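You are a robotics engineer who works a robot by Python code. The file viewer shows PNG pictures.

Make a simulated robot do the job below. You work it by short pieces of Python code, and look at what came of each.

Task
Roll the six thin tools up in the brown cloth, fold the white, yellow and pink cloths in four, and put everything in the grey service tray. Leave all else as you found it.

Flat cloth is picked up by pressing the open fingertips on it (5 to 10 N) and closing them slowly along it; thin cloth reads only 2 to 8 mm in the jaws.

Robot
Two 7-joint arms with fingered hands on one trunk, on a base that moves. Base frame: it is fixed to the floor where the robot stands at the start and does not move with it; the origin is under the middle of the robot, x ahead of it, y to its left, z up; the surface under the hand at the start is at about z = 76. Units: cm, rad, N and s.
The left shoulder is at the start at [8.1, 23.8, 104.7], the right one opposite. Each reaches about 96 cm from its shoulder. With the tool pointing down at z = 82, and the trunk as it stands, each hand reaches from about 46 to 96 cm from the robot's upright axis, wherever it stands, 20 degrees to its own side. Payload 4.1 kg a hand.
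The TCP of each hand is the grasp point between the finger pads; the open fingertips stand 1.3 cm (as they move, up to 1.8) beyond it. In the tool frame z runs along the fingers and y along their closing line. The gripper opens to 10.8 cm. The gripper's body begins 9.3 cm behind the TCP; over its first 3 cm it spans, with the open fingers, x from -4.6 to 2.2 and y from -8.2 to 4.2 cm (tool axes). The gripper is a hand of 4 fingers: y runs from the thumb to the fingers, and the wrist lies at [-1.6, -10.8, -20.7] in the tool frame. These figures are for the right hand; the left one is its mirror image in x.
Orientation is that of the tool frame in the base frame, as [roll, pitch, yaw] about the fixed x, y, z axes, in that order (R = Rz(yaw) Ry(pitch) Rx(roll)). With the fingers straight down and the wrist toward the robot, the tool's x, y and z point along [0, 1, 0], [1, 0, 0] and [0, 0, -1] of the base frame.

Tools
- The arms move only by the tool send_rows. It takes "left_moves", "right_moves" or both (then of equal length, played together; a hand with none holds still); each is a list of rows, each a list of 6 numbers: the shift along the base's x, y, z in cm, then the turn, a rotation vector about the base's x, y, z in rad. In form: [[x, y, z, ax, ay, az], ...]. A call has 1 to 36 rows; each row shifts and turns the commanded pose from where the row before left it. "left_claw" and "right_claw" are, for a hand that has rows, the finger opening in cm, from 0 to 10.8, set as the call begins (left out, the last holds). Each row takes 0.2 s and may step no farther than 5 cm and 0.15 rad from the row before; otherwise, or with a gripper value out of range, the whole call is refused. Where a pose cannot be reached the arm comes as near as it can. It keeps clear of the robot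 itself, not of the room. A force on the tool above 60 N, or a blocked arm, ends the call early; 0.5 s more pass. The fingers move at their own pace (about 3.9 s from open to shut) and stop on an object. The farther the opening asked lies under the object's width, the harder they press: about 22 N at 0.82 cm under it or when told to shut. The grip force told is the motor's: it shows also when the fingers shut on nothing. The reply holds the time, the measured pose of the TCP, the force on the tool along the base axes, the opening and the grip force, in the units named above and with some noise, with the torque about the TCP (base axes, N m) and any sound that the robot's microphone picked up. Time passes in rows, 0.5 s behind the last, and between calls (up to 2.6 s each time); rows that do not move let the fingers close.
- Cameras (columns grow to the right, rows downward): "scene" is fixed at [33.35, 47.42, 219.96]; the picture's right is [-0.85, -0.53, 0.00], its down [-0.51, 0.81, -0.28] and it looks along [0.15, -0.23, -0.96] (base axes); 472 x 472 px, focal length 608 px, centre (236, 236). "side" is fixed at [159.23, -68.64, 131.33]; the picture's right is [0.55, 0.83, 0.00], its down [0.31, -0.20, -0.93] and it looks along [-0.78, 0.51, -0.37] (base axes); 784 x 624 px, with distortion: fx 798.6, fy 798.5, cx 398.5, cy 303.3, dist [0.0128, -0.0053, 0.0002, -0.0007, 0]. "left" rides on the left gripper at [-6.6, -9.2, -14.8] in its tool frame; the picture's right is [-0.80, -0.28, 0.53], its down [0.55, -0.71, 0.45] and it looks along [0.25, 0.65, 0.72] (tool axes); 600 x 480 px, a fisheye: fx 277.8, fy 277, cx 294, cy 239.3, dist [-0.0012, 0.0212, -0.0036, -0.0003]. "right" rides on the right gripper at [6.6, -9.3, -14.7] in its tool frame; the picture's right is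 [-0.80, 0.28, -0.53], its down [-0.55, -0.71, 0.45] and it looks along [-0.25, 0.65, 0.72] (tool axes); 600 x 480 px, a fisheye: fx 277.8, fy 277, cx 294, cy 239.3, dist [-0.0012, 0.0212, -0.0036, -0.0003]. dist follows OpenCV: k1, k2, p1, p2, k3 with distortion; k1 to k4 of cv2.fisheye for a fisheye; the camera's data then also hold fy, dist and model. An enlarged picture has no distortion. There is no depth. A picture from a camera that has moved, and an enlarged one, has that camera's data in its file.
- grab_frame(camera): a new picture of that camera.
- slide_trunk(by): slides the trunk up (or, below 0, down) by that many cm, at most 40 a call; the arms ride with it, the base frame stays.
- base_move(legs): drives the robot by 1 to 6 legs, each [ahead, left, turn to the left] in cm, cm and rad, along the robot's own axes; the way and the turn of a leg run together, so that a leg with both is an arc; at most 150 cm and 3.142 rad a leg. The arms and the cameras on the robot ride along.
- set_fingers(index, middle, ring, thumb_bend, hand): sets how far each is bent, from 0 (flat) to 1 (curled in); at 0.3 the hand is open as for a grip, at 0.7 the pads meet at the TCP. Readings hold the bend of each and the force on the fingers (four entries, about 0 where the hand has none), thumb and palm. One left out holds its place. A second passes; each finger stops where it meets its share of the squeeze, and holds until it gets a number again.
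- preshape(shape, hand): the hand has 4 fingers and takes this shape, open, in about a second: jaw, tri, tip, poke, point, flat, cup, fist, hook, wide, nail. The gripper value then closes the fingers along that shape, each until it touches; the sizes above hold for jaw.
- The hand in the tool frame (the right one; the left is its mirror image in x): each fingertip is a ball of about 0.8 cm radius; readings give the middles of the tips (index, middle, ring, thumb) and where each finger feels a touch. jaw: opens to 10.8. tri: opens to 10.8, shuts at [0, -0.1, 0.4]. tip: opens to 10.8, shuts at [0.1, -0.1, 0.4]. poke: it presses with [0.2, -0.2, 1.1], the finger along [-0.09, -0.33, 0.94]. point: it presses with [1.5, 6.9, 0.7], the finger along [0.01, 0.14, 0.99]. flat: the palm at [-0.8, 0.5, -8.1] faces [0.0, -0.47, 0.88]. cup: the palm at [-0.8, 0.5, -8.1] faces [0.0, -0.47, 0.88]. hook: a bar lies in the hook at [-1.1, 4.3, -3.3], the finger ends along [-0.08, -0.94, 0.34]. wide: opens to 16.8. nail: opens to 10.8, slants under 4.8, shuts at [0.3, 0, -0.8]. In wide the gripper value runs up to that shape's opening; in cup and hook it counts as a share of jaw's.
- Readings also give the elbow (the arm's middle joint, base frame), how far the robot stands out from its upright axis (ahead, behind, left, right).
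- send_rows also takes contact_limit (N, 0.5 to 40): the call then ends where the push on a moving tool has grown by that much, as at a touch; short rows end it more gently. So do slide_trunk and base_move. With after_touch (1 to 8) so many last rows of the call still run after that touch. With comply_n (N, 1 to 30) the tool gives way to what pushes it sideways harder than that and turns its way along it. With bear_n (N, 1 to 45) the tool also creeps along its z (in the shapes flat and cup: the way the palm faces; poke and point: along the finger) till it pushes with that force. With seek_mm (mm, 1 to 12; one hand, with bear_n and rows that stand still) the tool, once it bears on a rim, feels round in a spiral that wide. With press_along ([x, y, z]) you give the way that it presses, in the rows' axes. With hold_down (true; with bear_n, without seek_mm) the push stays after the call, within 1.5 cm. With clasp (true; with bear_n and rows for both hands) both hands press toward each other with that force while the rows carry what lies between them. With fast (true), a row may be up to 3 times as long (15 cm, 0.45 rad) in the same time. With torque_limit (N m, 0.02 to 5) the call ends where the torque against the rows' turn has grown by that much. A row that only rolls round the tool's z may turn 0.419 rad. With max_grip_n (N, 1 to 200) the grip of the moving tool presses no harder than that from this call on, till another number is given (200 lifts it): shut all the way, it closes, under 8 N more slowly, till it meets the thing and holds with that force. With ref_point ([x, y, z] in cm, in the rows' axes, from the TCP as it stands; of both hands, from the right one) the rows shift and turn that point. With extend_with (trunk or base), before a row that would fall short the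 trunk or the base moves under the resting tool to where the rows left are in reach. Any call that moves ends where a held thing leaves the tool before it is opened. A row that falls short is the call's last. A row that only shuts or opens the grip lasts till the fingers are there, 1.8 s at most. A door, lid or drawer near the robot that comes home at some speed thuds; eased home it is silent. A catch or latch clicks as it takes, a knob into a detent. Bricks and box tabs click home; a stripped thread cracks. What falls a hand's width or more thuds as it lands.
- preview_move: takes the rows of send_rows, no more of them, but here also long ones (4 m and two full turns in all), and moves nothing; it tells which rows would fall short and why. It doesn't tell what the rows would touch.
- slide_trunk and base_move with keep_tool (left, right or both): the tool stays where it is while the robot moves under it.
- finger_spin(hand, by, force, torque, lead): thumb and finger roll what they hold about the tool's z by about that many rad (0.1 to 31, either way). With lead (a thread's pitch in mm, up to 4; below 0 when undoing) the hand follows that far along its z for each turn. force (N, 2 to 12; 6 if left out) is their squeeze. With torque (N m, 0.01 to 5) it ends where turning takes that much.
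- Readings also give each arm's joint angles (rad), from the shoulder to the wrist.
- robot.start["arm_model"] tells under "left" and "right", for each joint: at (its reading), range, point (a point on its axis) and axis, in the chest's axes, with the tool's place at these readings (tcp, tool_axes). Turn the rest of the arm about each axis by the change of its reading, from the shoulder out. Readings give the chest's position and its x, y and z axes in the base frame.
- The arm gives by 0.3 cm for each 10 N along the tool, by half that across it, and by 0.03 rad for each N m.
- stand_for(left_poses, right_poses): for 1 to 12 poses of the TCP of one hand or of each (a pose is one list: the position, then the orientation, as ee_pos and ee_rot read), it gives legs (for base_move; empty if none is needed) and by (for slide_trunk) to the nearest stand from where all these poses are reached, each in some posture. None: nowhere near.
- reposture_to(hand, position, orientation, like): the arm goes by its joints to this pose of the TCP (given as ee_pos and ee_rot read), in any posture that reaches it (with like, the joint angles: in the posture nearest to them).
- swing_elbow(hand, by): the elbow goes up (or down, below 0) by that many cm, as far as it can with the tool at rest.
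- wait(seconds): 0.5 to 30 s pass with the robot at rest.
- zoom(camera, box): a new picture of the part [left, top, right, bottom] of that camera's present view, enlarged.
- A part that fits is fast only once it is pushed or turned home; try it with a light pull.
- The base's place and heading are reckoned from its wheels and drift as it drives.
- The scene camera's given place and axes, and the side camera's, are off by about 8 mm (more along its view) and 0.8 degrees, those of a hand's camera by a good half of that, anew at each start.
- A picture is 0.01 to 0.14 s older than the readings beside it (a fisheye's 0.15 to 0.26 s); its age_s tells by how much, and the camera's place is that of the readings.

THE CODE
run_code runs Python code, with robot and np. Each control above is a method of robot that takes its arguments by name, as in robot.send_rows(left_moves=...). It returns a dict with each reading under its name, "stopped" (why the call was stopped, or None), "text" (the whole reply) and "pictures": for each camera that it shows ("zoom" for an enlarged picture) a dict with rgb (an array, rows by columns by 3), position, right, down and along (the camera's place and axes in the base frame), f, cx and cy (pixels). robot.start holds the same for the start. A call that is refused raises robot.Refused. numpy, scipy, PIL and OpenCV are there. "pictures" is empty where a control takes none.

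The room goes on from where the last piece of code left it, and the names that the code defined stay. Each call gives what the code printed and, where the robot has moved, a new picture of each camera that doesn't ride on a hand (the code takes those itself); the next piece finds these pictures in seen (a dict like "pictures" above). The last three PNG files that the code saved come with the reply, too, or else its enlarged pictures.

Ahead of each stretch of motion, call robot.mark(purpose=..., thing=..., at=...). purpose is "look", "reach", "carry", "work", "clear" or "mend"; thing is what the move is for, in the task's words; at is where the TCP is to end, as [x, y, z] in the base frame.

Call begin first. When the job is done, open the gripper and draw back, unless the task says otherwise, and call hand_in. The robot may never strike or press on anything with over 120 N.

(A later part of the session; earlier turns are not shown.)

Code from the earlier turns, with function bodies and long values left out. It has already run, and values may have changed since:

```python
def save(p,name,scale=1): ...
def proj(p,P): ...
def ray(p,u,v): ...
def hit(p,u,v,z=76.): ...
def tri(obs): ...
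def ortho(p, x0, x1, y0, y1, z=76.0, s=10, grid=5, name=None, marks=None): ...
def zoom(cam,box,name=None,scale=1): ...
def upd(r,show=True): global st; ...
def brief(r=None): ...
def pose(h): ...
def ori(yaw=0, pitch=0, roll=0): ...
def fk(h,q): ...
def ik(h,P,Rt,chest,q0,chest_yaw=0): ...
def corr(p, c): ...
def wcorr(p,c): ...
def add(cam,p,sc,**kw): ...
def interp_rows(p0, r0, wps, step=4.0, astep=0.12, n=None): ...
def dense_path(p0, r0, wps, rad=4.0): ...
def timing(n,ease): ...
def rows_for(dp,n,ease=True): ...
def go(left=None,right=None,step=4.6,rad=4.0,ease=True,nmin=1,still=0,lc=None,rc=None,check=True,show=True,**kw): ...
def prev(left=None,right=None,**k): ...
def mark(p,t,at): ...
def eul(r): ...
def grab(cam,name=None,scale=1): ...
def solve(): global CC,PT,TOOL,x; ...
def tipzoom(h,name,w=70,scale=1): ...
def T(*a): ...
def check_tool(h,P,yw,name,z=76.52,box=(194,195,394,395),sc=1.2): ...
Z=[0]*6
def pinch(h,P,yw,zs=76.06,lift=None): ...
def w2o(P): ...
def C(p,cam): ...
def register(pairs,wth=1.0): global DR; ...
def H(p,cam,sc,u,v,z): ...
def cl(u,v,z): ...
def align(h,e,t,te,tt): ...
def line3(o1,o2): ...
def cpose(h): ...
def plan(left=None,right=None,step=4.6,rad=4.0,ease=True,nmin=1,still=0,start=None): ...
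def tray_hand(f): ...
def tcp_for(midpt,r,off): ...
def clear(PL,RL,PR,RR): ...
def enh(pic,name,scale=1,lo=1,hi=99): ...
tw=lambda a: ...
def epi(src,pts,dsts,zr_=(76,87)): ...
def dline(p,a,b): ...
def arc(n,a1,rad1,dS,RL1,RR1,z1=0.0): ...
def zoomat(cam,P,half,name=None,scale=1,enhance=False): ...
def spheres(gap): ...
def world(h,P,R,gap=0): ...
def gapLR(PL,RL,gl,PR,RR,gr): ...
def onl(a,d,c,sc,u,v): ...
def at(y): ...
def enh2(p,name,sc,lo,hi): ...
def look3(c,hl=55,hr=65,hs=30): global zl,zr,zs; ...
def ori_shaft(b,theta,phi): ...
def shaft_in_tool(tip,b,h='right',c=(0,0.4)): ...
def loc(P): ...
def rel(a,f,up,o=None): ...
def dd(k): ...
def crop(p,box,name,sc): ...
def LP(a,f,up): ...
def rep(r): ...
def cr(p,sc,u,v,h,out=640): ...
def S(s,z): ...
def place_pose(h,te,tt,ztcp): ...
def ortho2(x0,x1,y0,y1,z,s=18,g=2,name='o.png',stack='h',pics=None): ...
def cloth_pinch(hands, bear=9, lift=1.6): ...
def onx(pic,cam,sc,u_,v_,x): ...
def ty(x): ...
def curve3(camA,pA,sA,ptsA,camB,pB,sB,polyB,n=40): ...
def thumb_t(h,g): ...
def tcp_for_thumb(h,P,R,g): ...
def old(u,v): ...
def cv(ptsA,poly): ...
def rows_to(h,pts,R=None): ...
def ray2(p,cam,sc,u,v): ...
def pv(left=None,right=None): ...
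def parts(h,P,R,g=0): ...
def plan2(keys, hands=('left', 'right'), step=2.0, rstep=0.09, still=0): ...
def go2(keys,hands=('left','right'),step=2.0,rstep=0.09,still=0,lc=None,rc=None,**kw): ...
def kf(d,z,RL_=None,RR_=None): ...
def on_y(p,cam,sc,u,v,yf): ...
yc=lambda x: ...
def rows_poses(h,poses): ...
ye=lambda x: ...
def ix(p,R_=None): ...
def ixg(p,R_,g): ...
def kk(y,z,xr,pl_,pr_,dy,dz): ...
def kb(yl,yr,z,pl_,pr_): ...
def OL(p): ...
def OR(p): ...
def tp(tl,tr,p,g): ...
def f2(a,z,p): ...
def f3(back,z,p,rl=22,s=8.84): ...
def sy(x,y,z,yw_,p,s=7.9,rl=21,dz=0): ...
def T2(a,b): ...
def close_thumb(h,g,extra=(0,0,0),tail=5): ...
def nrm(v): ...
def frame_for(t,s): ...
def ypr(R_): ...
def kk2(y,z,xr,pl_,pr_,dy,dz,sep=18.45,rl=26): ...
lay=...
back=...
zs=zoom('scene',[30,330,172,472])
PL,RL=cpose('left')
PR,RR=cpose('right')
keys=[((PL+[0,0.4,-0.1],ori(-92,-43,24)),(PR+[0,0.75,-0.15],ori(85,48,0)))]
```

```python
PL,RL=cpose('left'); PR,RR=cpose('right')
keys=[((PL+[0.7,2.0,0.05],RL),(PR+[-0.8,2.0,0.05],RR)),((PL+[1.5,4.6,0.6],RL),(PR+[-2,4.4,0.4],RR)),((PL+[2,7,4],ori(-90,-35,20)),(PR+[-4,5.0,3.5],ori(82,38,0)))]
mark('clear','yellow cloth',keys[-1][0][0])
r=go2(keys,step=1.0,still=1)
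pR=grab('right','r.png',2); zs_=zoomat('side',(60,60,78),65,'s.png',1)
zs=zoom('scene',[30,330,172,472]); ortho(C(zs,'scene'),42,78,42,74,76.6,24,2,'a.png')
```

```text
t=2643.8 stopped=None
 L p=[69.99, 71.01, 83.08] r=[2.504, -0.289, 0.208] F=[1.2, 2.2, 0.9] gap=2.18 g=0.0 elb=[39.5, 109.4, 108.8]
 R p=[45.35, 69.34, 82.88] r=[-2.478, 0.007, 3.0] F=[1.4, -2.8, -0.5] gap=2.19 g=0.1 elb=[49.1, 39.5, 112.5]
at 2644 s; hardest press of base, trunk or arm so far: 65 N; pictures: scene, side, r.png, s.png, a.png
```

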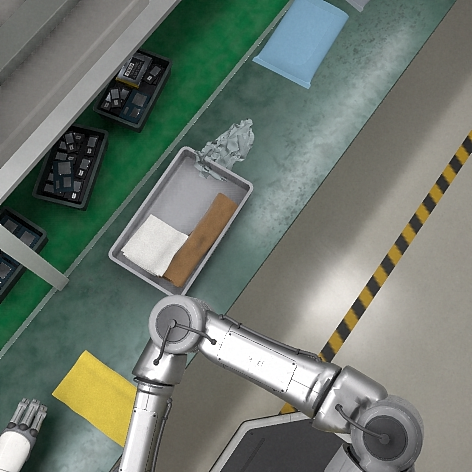

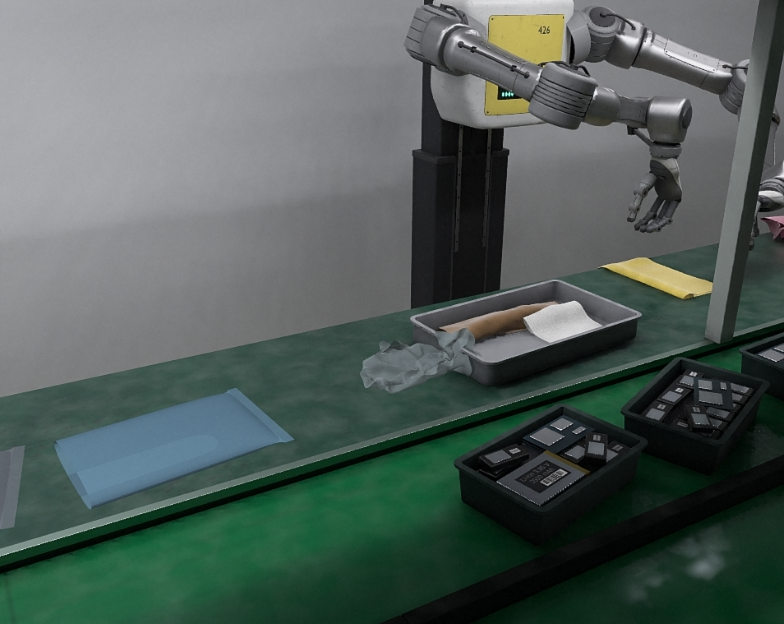

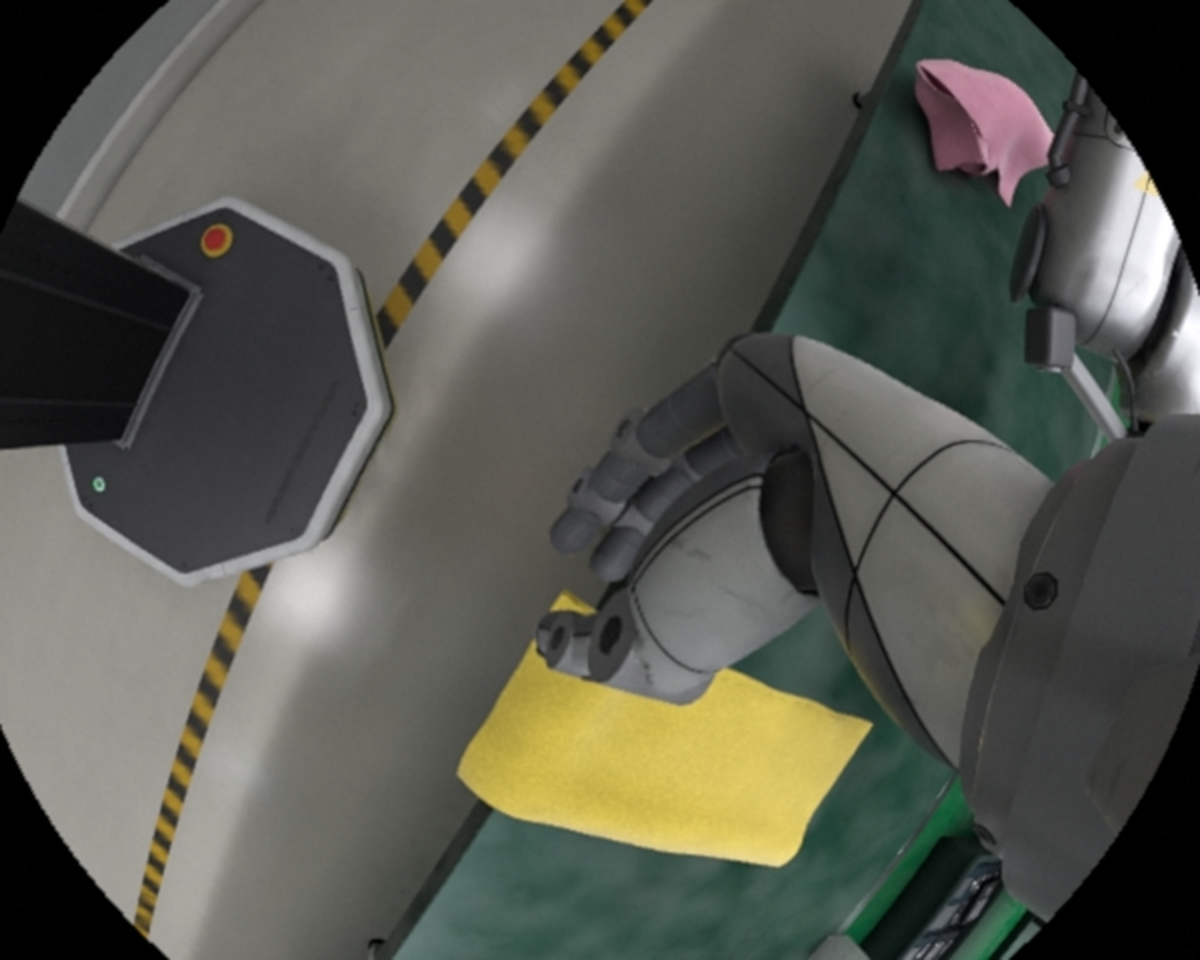

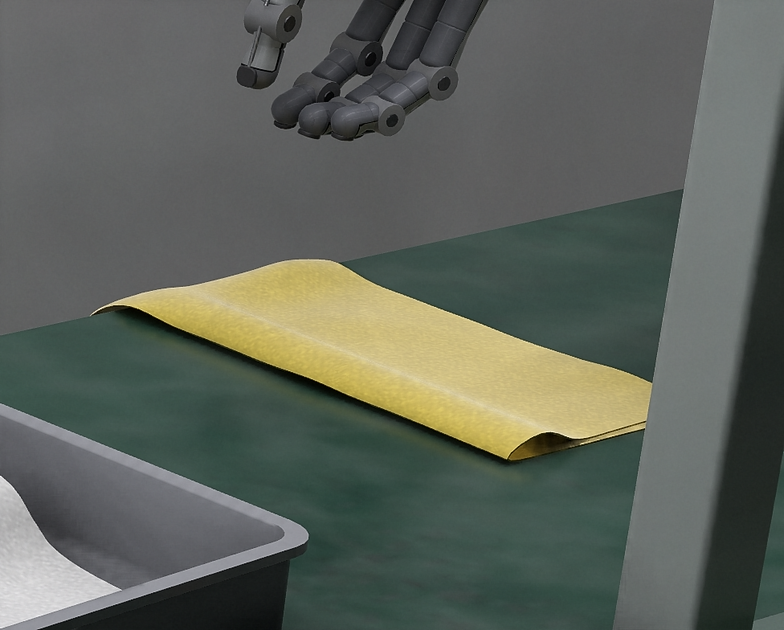

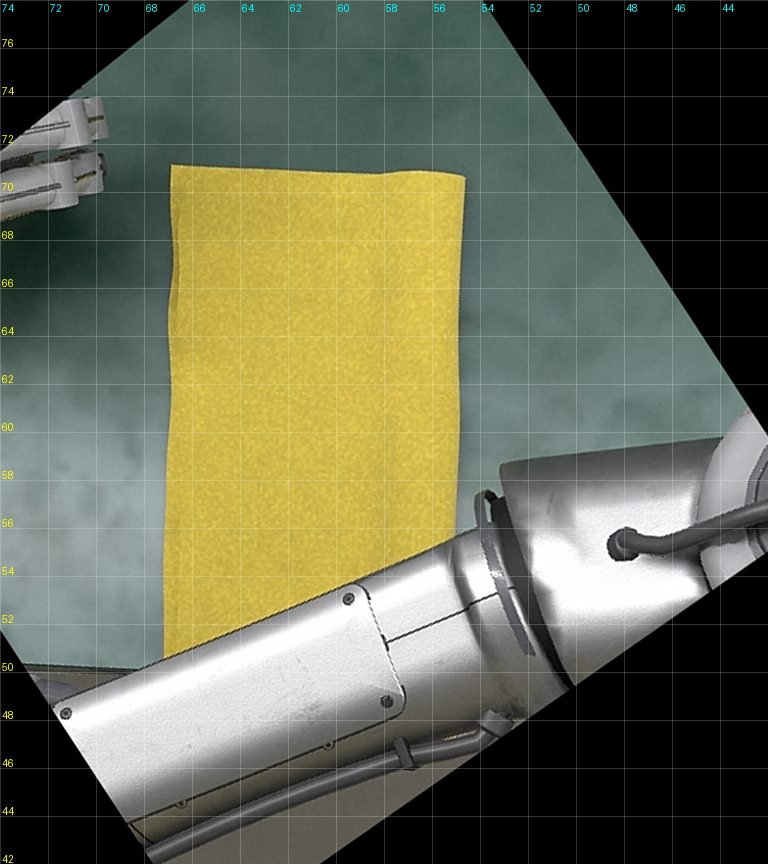

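```python
def sth(x,y,z,yw_,p,s,rl,g):
    # thumbs' places -> hand poses
    k=sy(x,y,z,yw_,p,s,rl); return tuple((tcp_for_thumb(h,P,R_,g),R_) for h,(P,R_) in zip(('left','right'),k))
k3=sth(43.5,61.3,73.4,-1.5,-70,7.4,25,5.5); print(k3[0][0],k3[1][0])
keys=[(([63,77,88],ori(-60,-35,5)),([44.5,60,86],ori(45,10,10))),(([50,73,86],ori(-20,-50,-15)),([43.5,55,82.5],ori(10,-40,20))),k3]
k4=sth(48.0,61.2,73.0,-1.5,-70,7.4,25,5.5)
print([gapLR(*k[0],5.5,*k[1],5.5) for k in keys+[k4]]); print(pv([k[0] for k in keys+[k4]],[k[1] for k in keys+[k4]]))
mark('reach','yellow cloth',k4[0][0])
r=go2(keys,step=2.6,rstep=0.125,still=1,lc=5.5,rc=5.5)
pL=grab('left','l.png',2); pR=grab('right','r.png',2)
zs=zoom('scene',[30,330,172,472]); ortho(C(zs,'scene'),42,78,42,74,76.6,24,2,'a.png')
```

```text
[44.45435689 64.82440533 76.94250716] [44.26859585 57.73047757 76.94250716]
[(16.2, 2, 3), (16.0, 0, 1), (3.6, 15, 15), (3.6, 15, 15)]
every row is in reach
t=2650.2 stopped=None
 L p=[44.49, 64.72, 76.96] r=[1.888, 0.147, 1.132] F=[4.8, 2.9, 1.2] gap=5.32 g=0.0 elb=[-6.4, 83.59, 85.1]
 R p=[44.31, 57.68, 76.84] r=[1.894, -0.138, 1.958] F=[0.6, -0.4, -4.0] gap=5.36 g=0.1 elb=[11.2, 19.3, 84.9]
at 2650 s; hardest press of base, trunk or arm so far: 65 N; pictures: scene, side, l.png, r.png, a.png
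```

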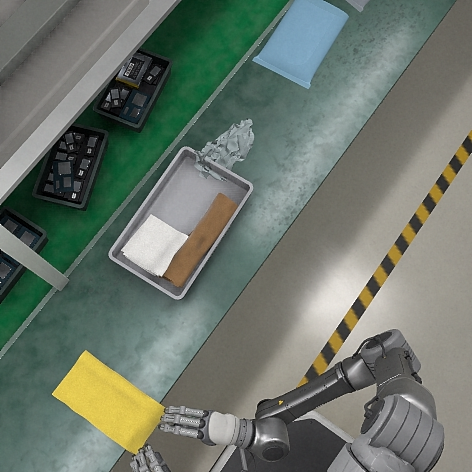

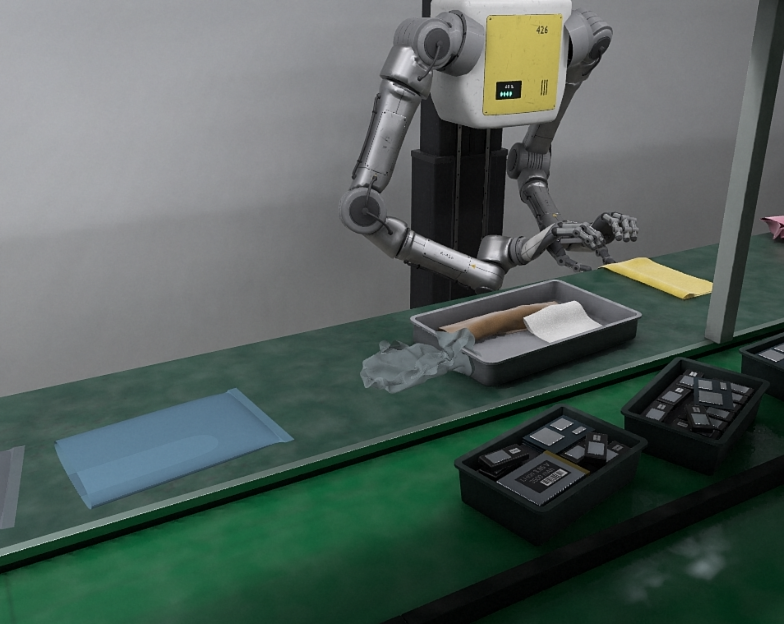

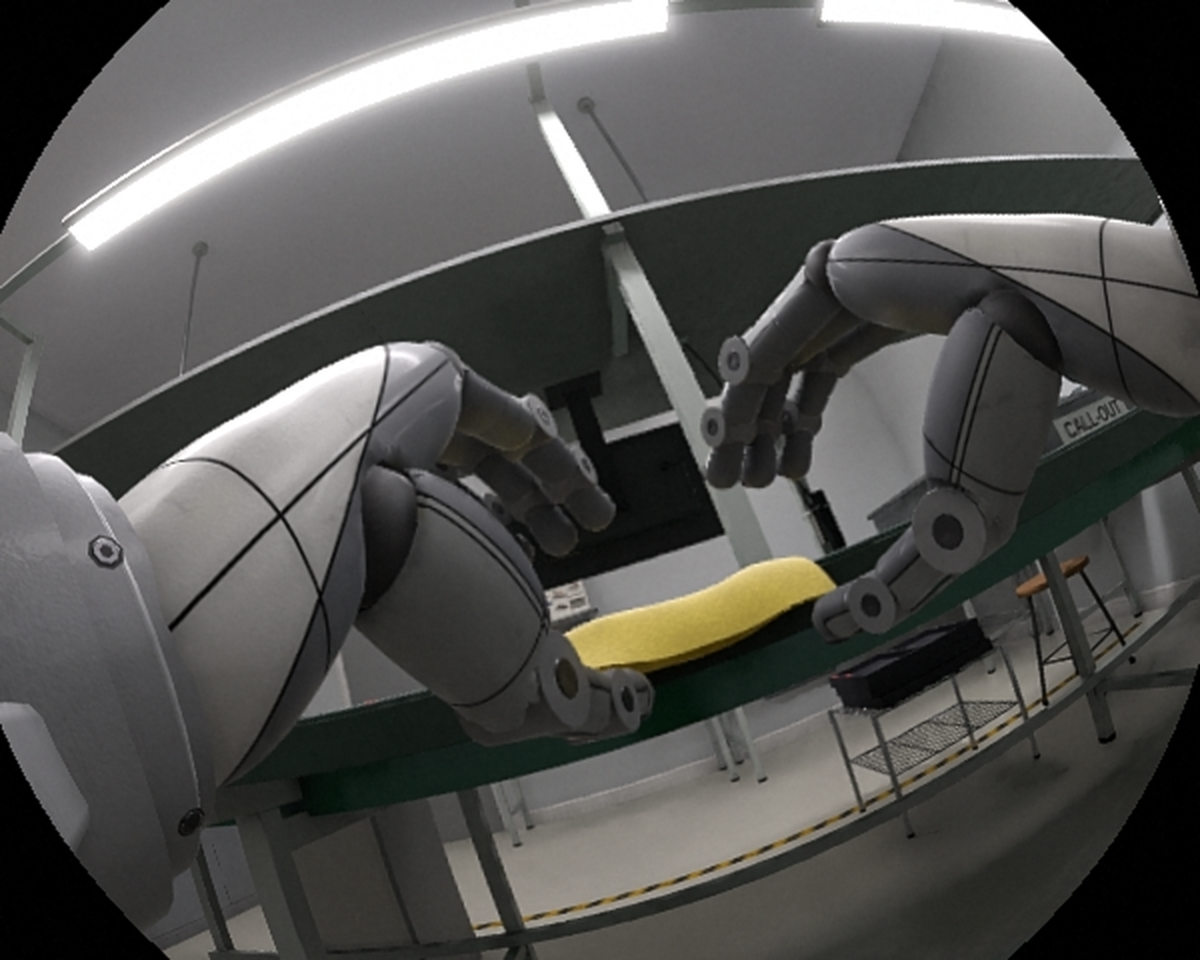

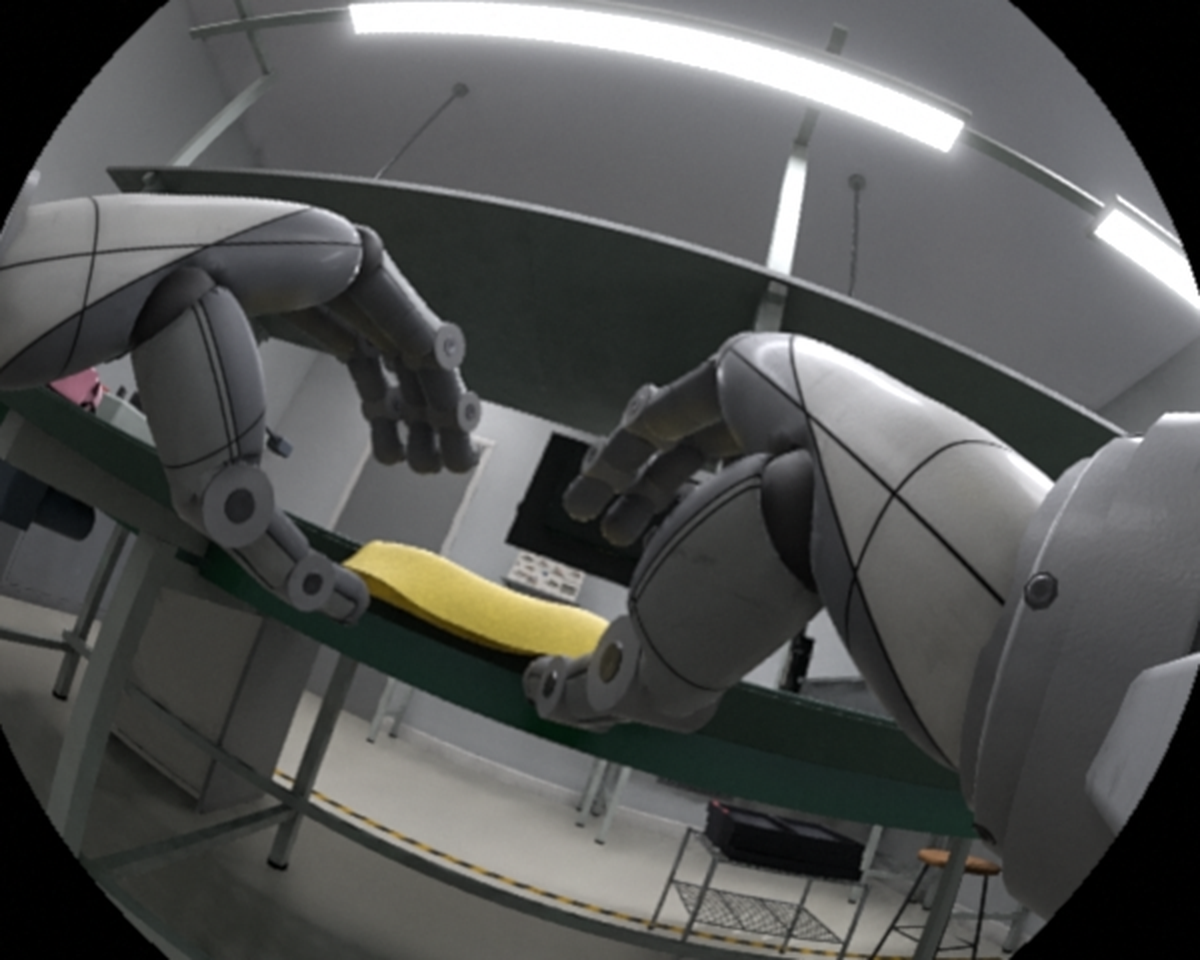

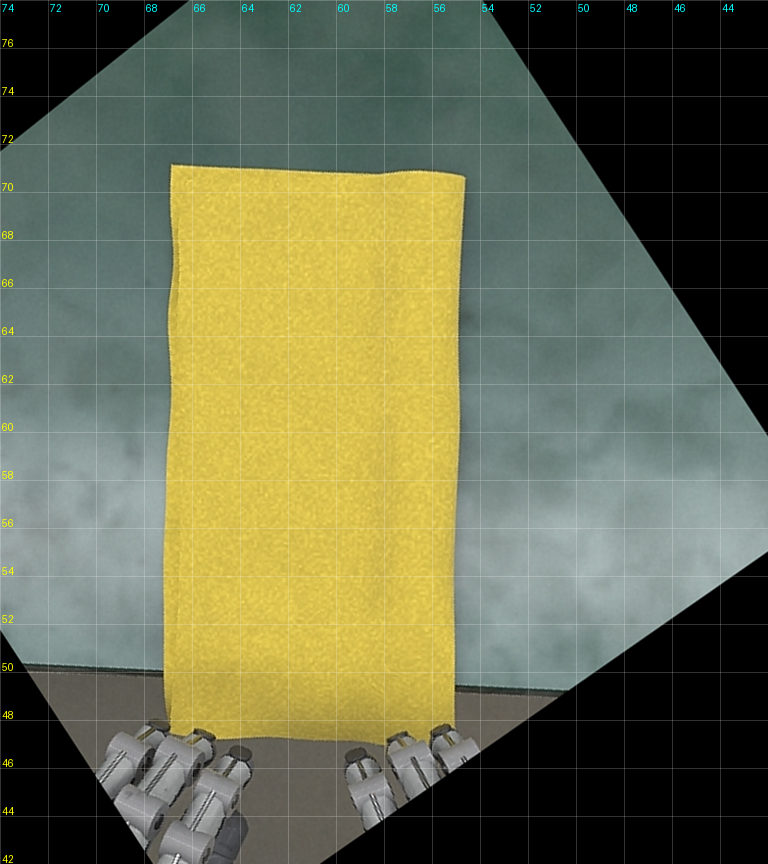

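```python
keys=[sth(47.3,61.2,73.2,-2,-70,7.4,25,5.5),sth(48.25,61.2,74.0,-2,-69,7.4,25,5.5),sth(48.35,61.2,76.2,-2,-66,7.4,25,5.5),sth(48.55,61.2,77.0,-2,-64,7.4,25,5.5)]
mark('reach','yellow cloth',keys[-1][0][0])
r=go2(keys,step=0.9,still=1)
pL=zoomat('left',(48.5,61,77),120,'l.png',1.5); pR=zoomat('right',(48.5,61,77),120,'r.png',1.5)
zs=zoom('scene',[60,360,172,472]); ortho(C(zs,'scene'),42,58,50,72,77.5,36,2,'a.png')
```

```text
t=2653.1 stopped=None
 L p=[49.92, 64.78, 80.44] r=[1.99, 0.185, 1.134] F=[3.8, 3.6, -1.0] gap=5.32 g=0.1 elb=[-3.2, 83.4, 83.7]
 R p=[49.65, 57.58, 80.45] r=[1.985, -0.186, 1.938] F=[0.8, -0.6, -4.4] gap=5.36 g=0.2 elb=[13.0, 19.3, 85.0]
at 2653 s; hardest press of base, trunk or arm so far: 65 N; pictures: scene, side, l.png, r.png, a.png
```

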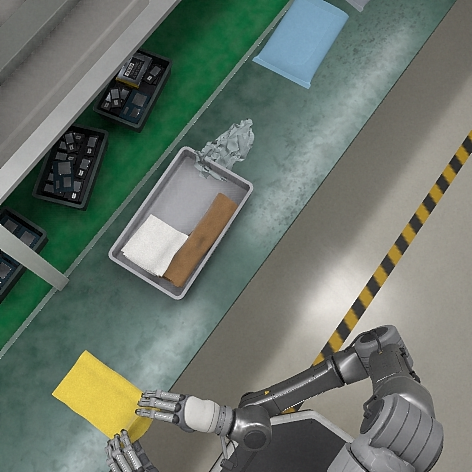

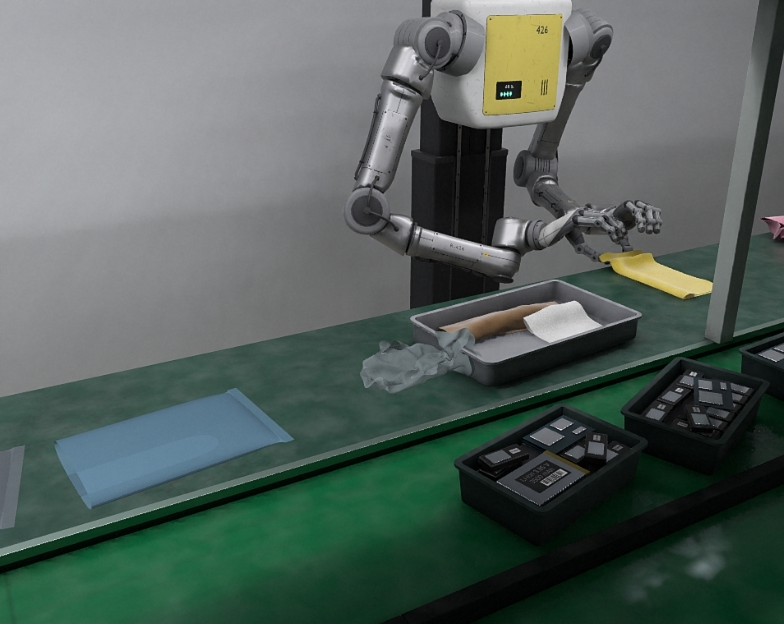

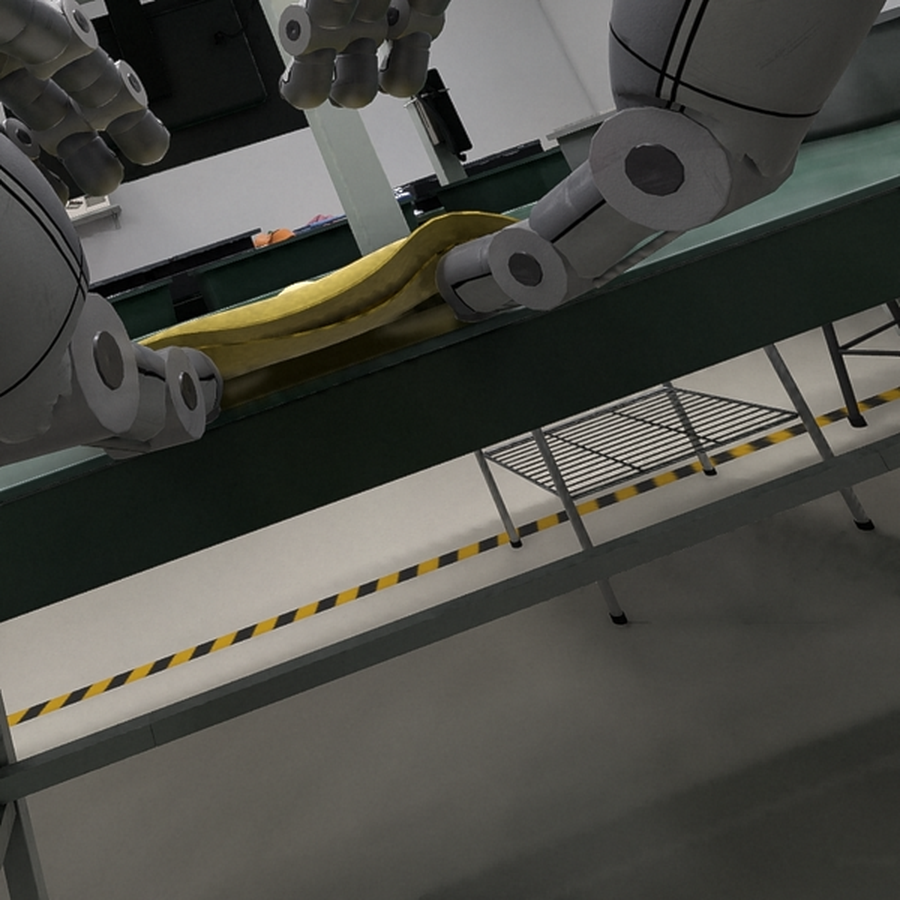

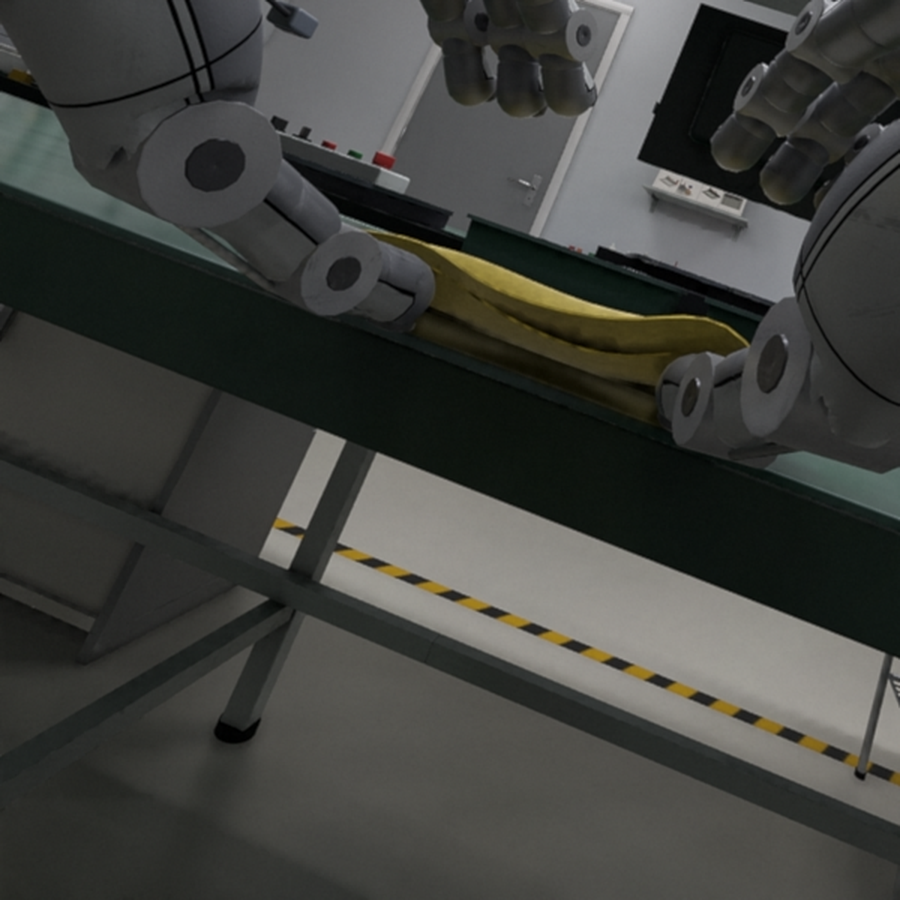

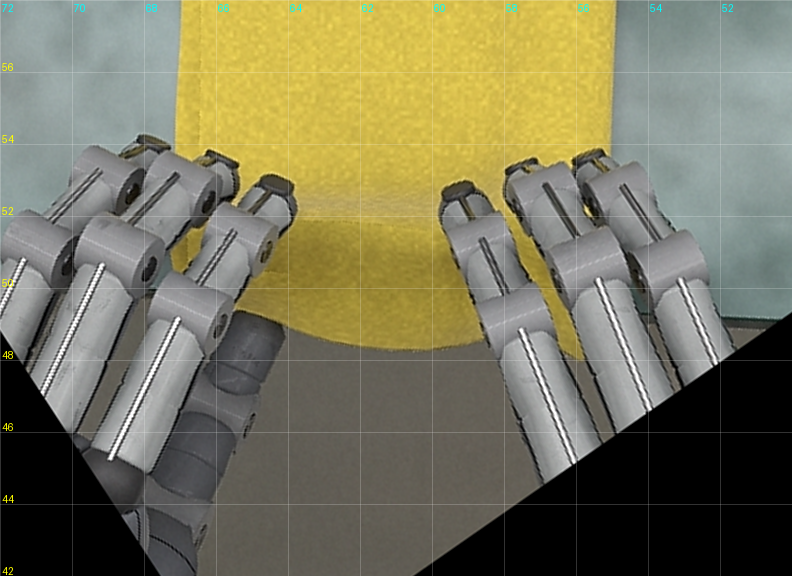

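```python
za=zoomat('left',(49,59,77.5),55,'l.png',1.6); zb=zoomat('right',(49,63.5,77.5),55,'r.png',1.6); zc=zoomat('side',(51,60,77.5),28,'s.png',1.2)
```

```text
at 2653 s; hardest press of base, trunk or arm so far: 65 N; pictures: l.png, r.png, s.png
```

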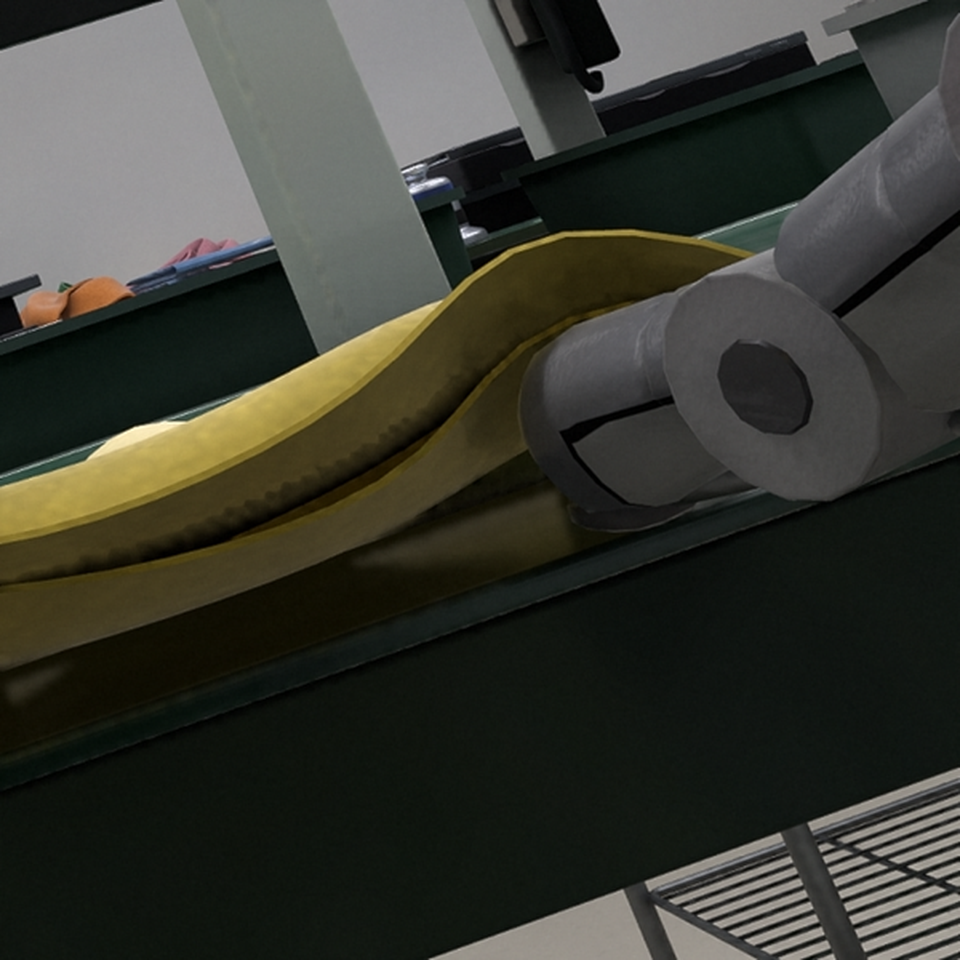

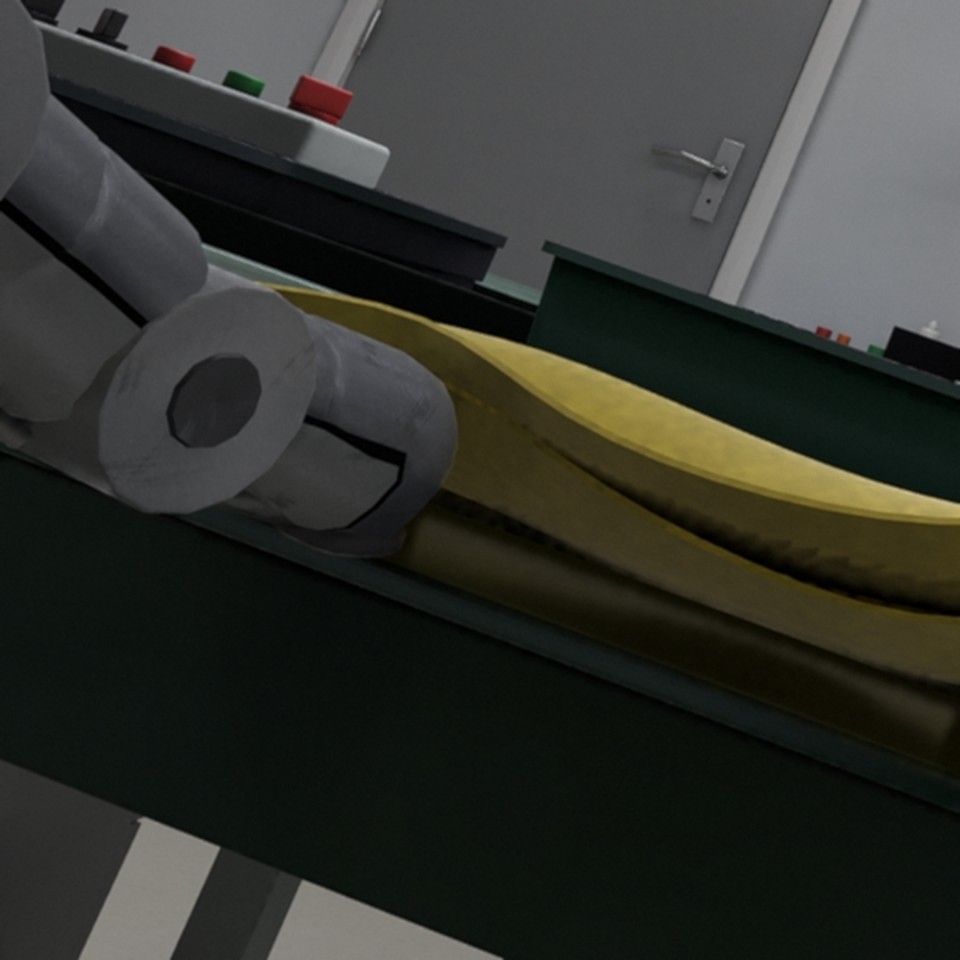

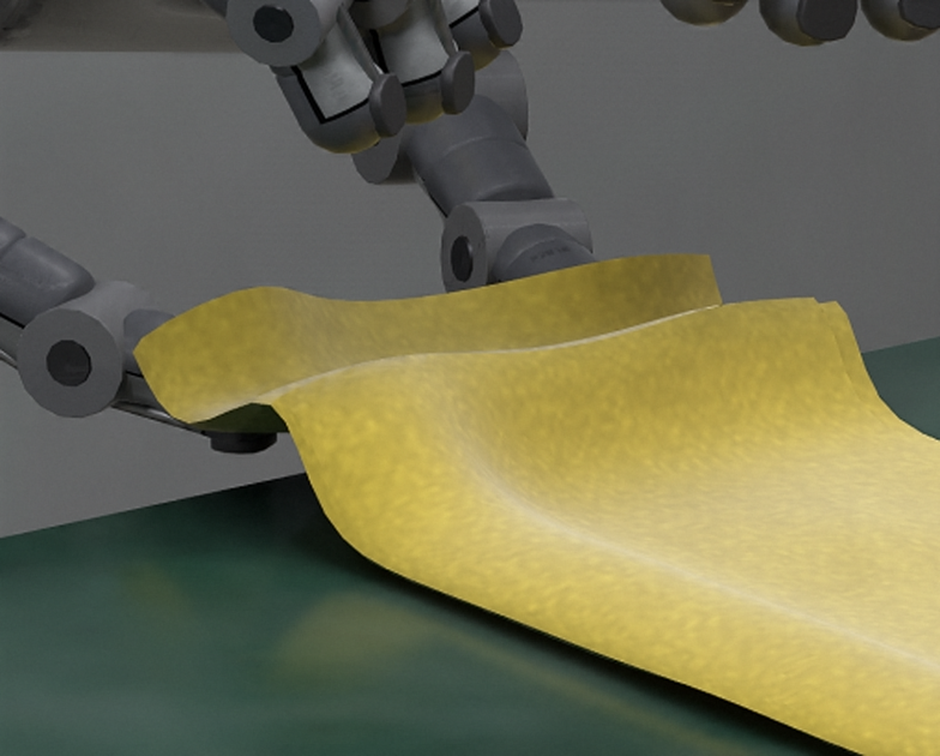

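```python
PR,RR=cpose('right'); th=PR+RR.apply(thumb_t('right',5.5))
R1=ori(-2,-52,25); P1=tcp_for_thumb('right',th+[0.25,0,0.1],R1,0); n=10
rv=(R1*RR.inv()).as_rotvec()
r=upd(robot.send_rows(right_moves=[list((P1-PR)/n)+list(rv/n)]*n+[Z]*5,right_claw=0),True); print(r['right_fingertips'])
za=zoomat('left',(49,59,77.5),75,'l.png',1.4)
zc=zoomat('side',(51,60,77.5),28,'s.png',1.2)
```

```text
t=2656.6 stopped=None
 L p=[49.91, 64.79, 80.44] r=[1.99, 0.185, 1.134] F=[3.5, 3.7, -0.8] gap=5.34 g=0.1 elb=[-3.2, 83.4, 83.7]
 R p=[49.01, 57.3, 78.06] r=[2.188, -0.27, 1.889] F=[1.4, -1.1, -2.9] gap=0.0 g=22.3 elb=[9.6, 20.2, 84.4]
[[0.96, 0.06, 0.42], [-0.86, 0.17, 0.54], [-2.68, 0.13, -0.04], [0.06, -0.92, 0.41]]
at 2657 s; hardest press of base, trunk or arm so far: 65 N; pictures: scene, side, l.png, s.png
```

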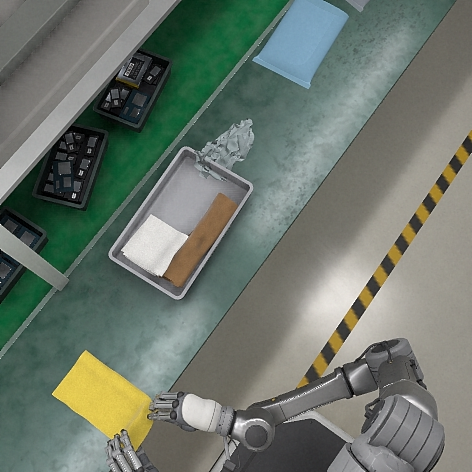

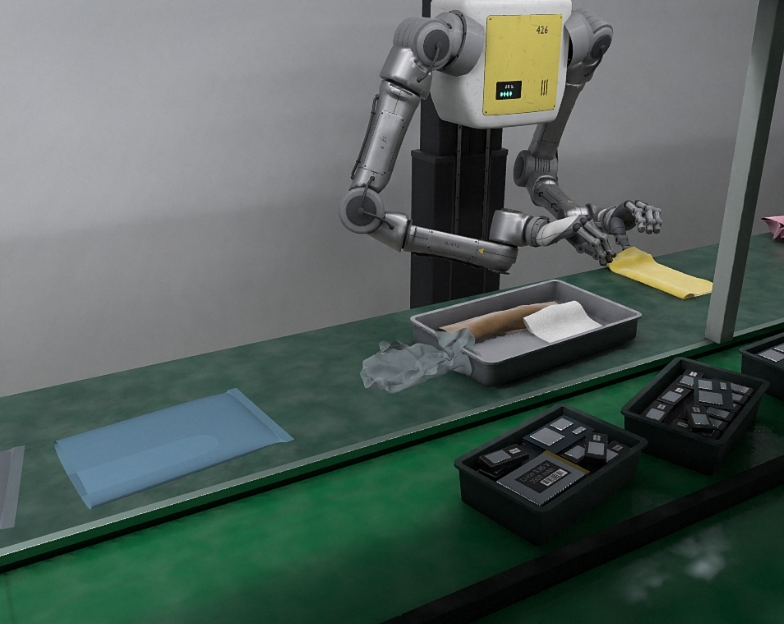

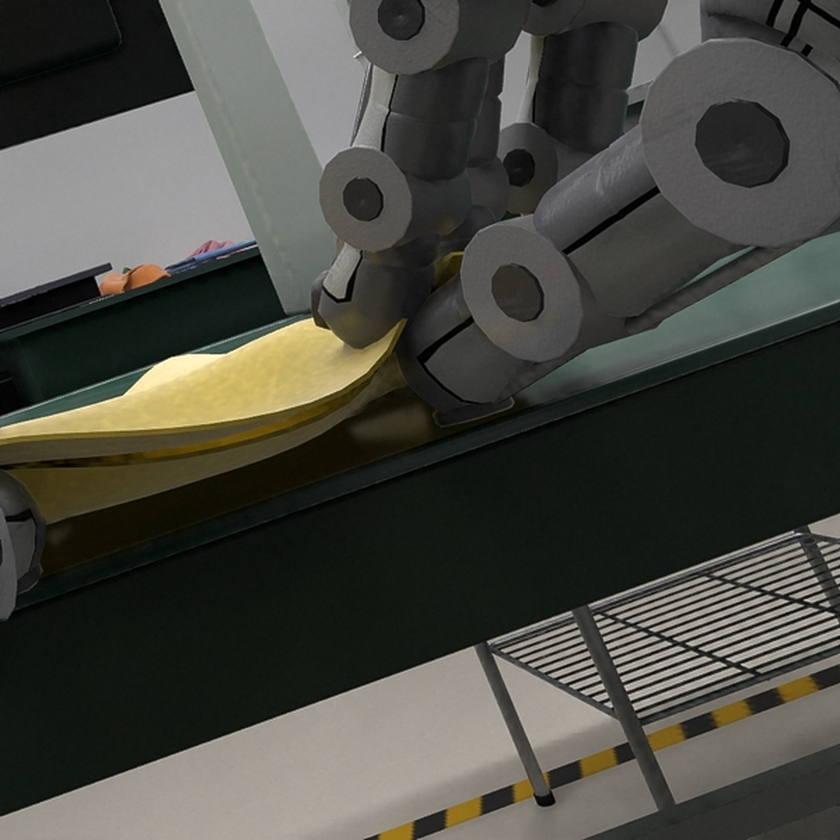

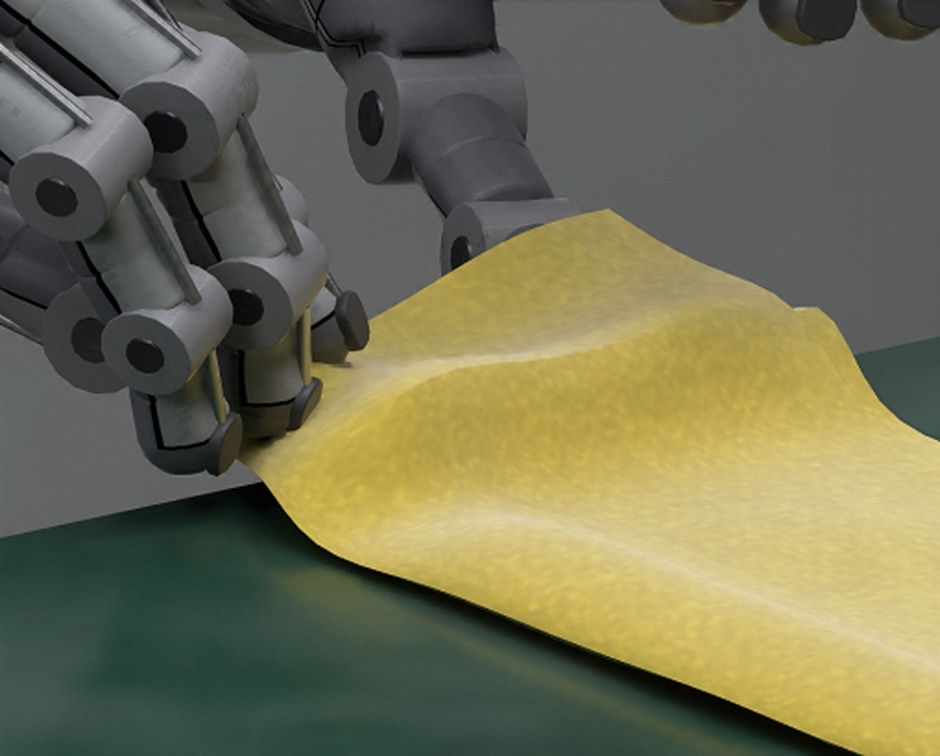

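```python
PR,RR=cpose('right'); PL,RL=cpose('left')
keys=[((PL+[0,0,-0.15],RL),(PR+[-0.7,0,1.2],ori(-2,-58,25))),((PL+[0,0,-0.25],RL),(PR+[-3.3,0,1.4],ori(-2,-64,25)))]
print([gapLR(*k[0],5.5,*k[1],0) for k in keys])
mark('work','yellow cloth',keys[-1][1][0])
r=go2(keys,step=0.6,still=1)
za=zoomat('left',(47.5,59,78.5),85,'l.png',1.4); zb=zoomat('right',(48,64,78),70,'r.png',1.4)
zs=zoom('scene',[60,360,172,472]); ortho(C(zs,'scene'),42,58,50,72,78,36,2,'a.png')
```

```text
[(4.3, 15, 15), (5.1, 15, 15)]
t=2658.9 stopped=None
 L p=[49.89, 64.74, 80.2] r=[1.99, 0.185, 1.134] F=[3.0, 3.8, 1.4] gap=5.34 g=0.2 elb=[-3.2, 83.4, 83.7]
 R p=[45.76, 57.27, 79.44] r=[1.984, -0.184, 1.93] F=[2.3, -0.7, -3.9] gap=0.0 g=22.2 elb=[9.9, 18.9, 85.1]
at 2659 s; hardest press of base, trunk or arm so far: 65 N; pictures: scene, side, l.png, r.png, a.png
```

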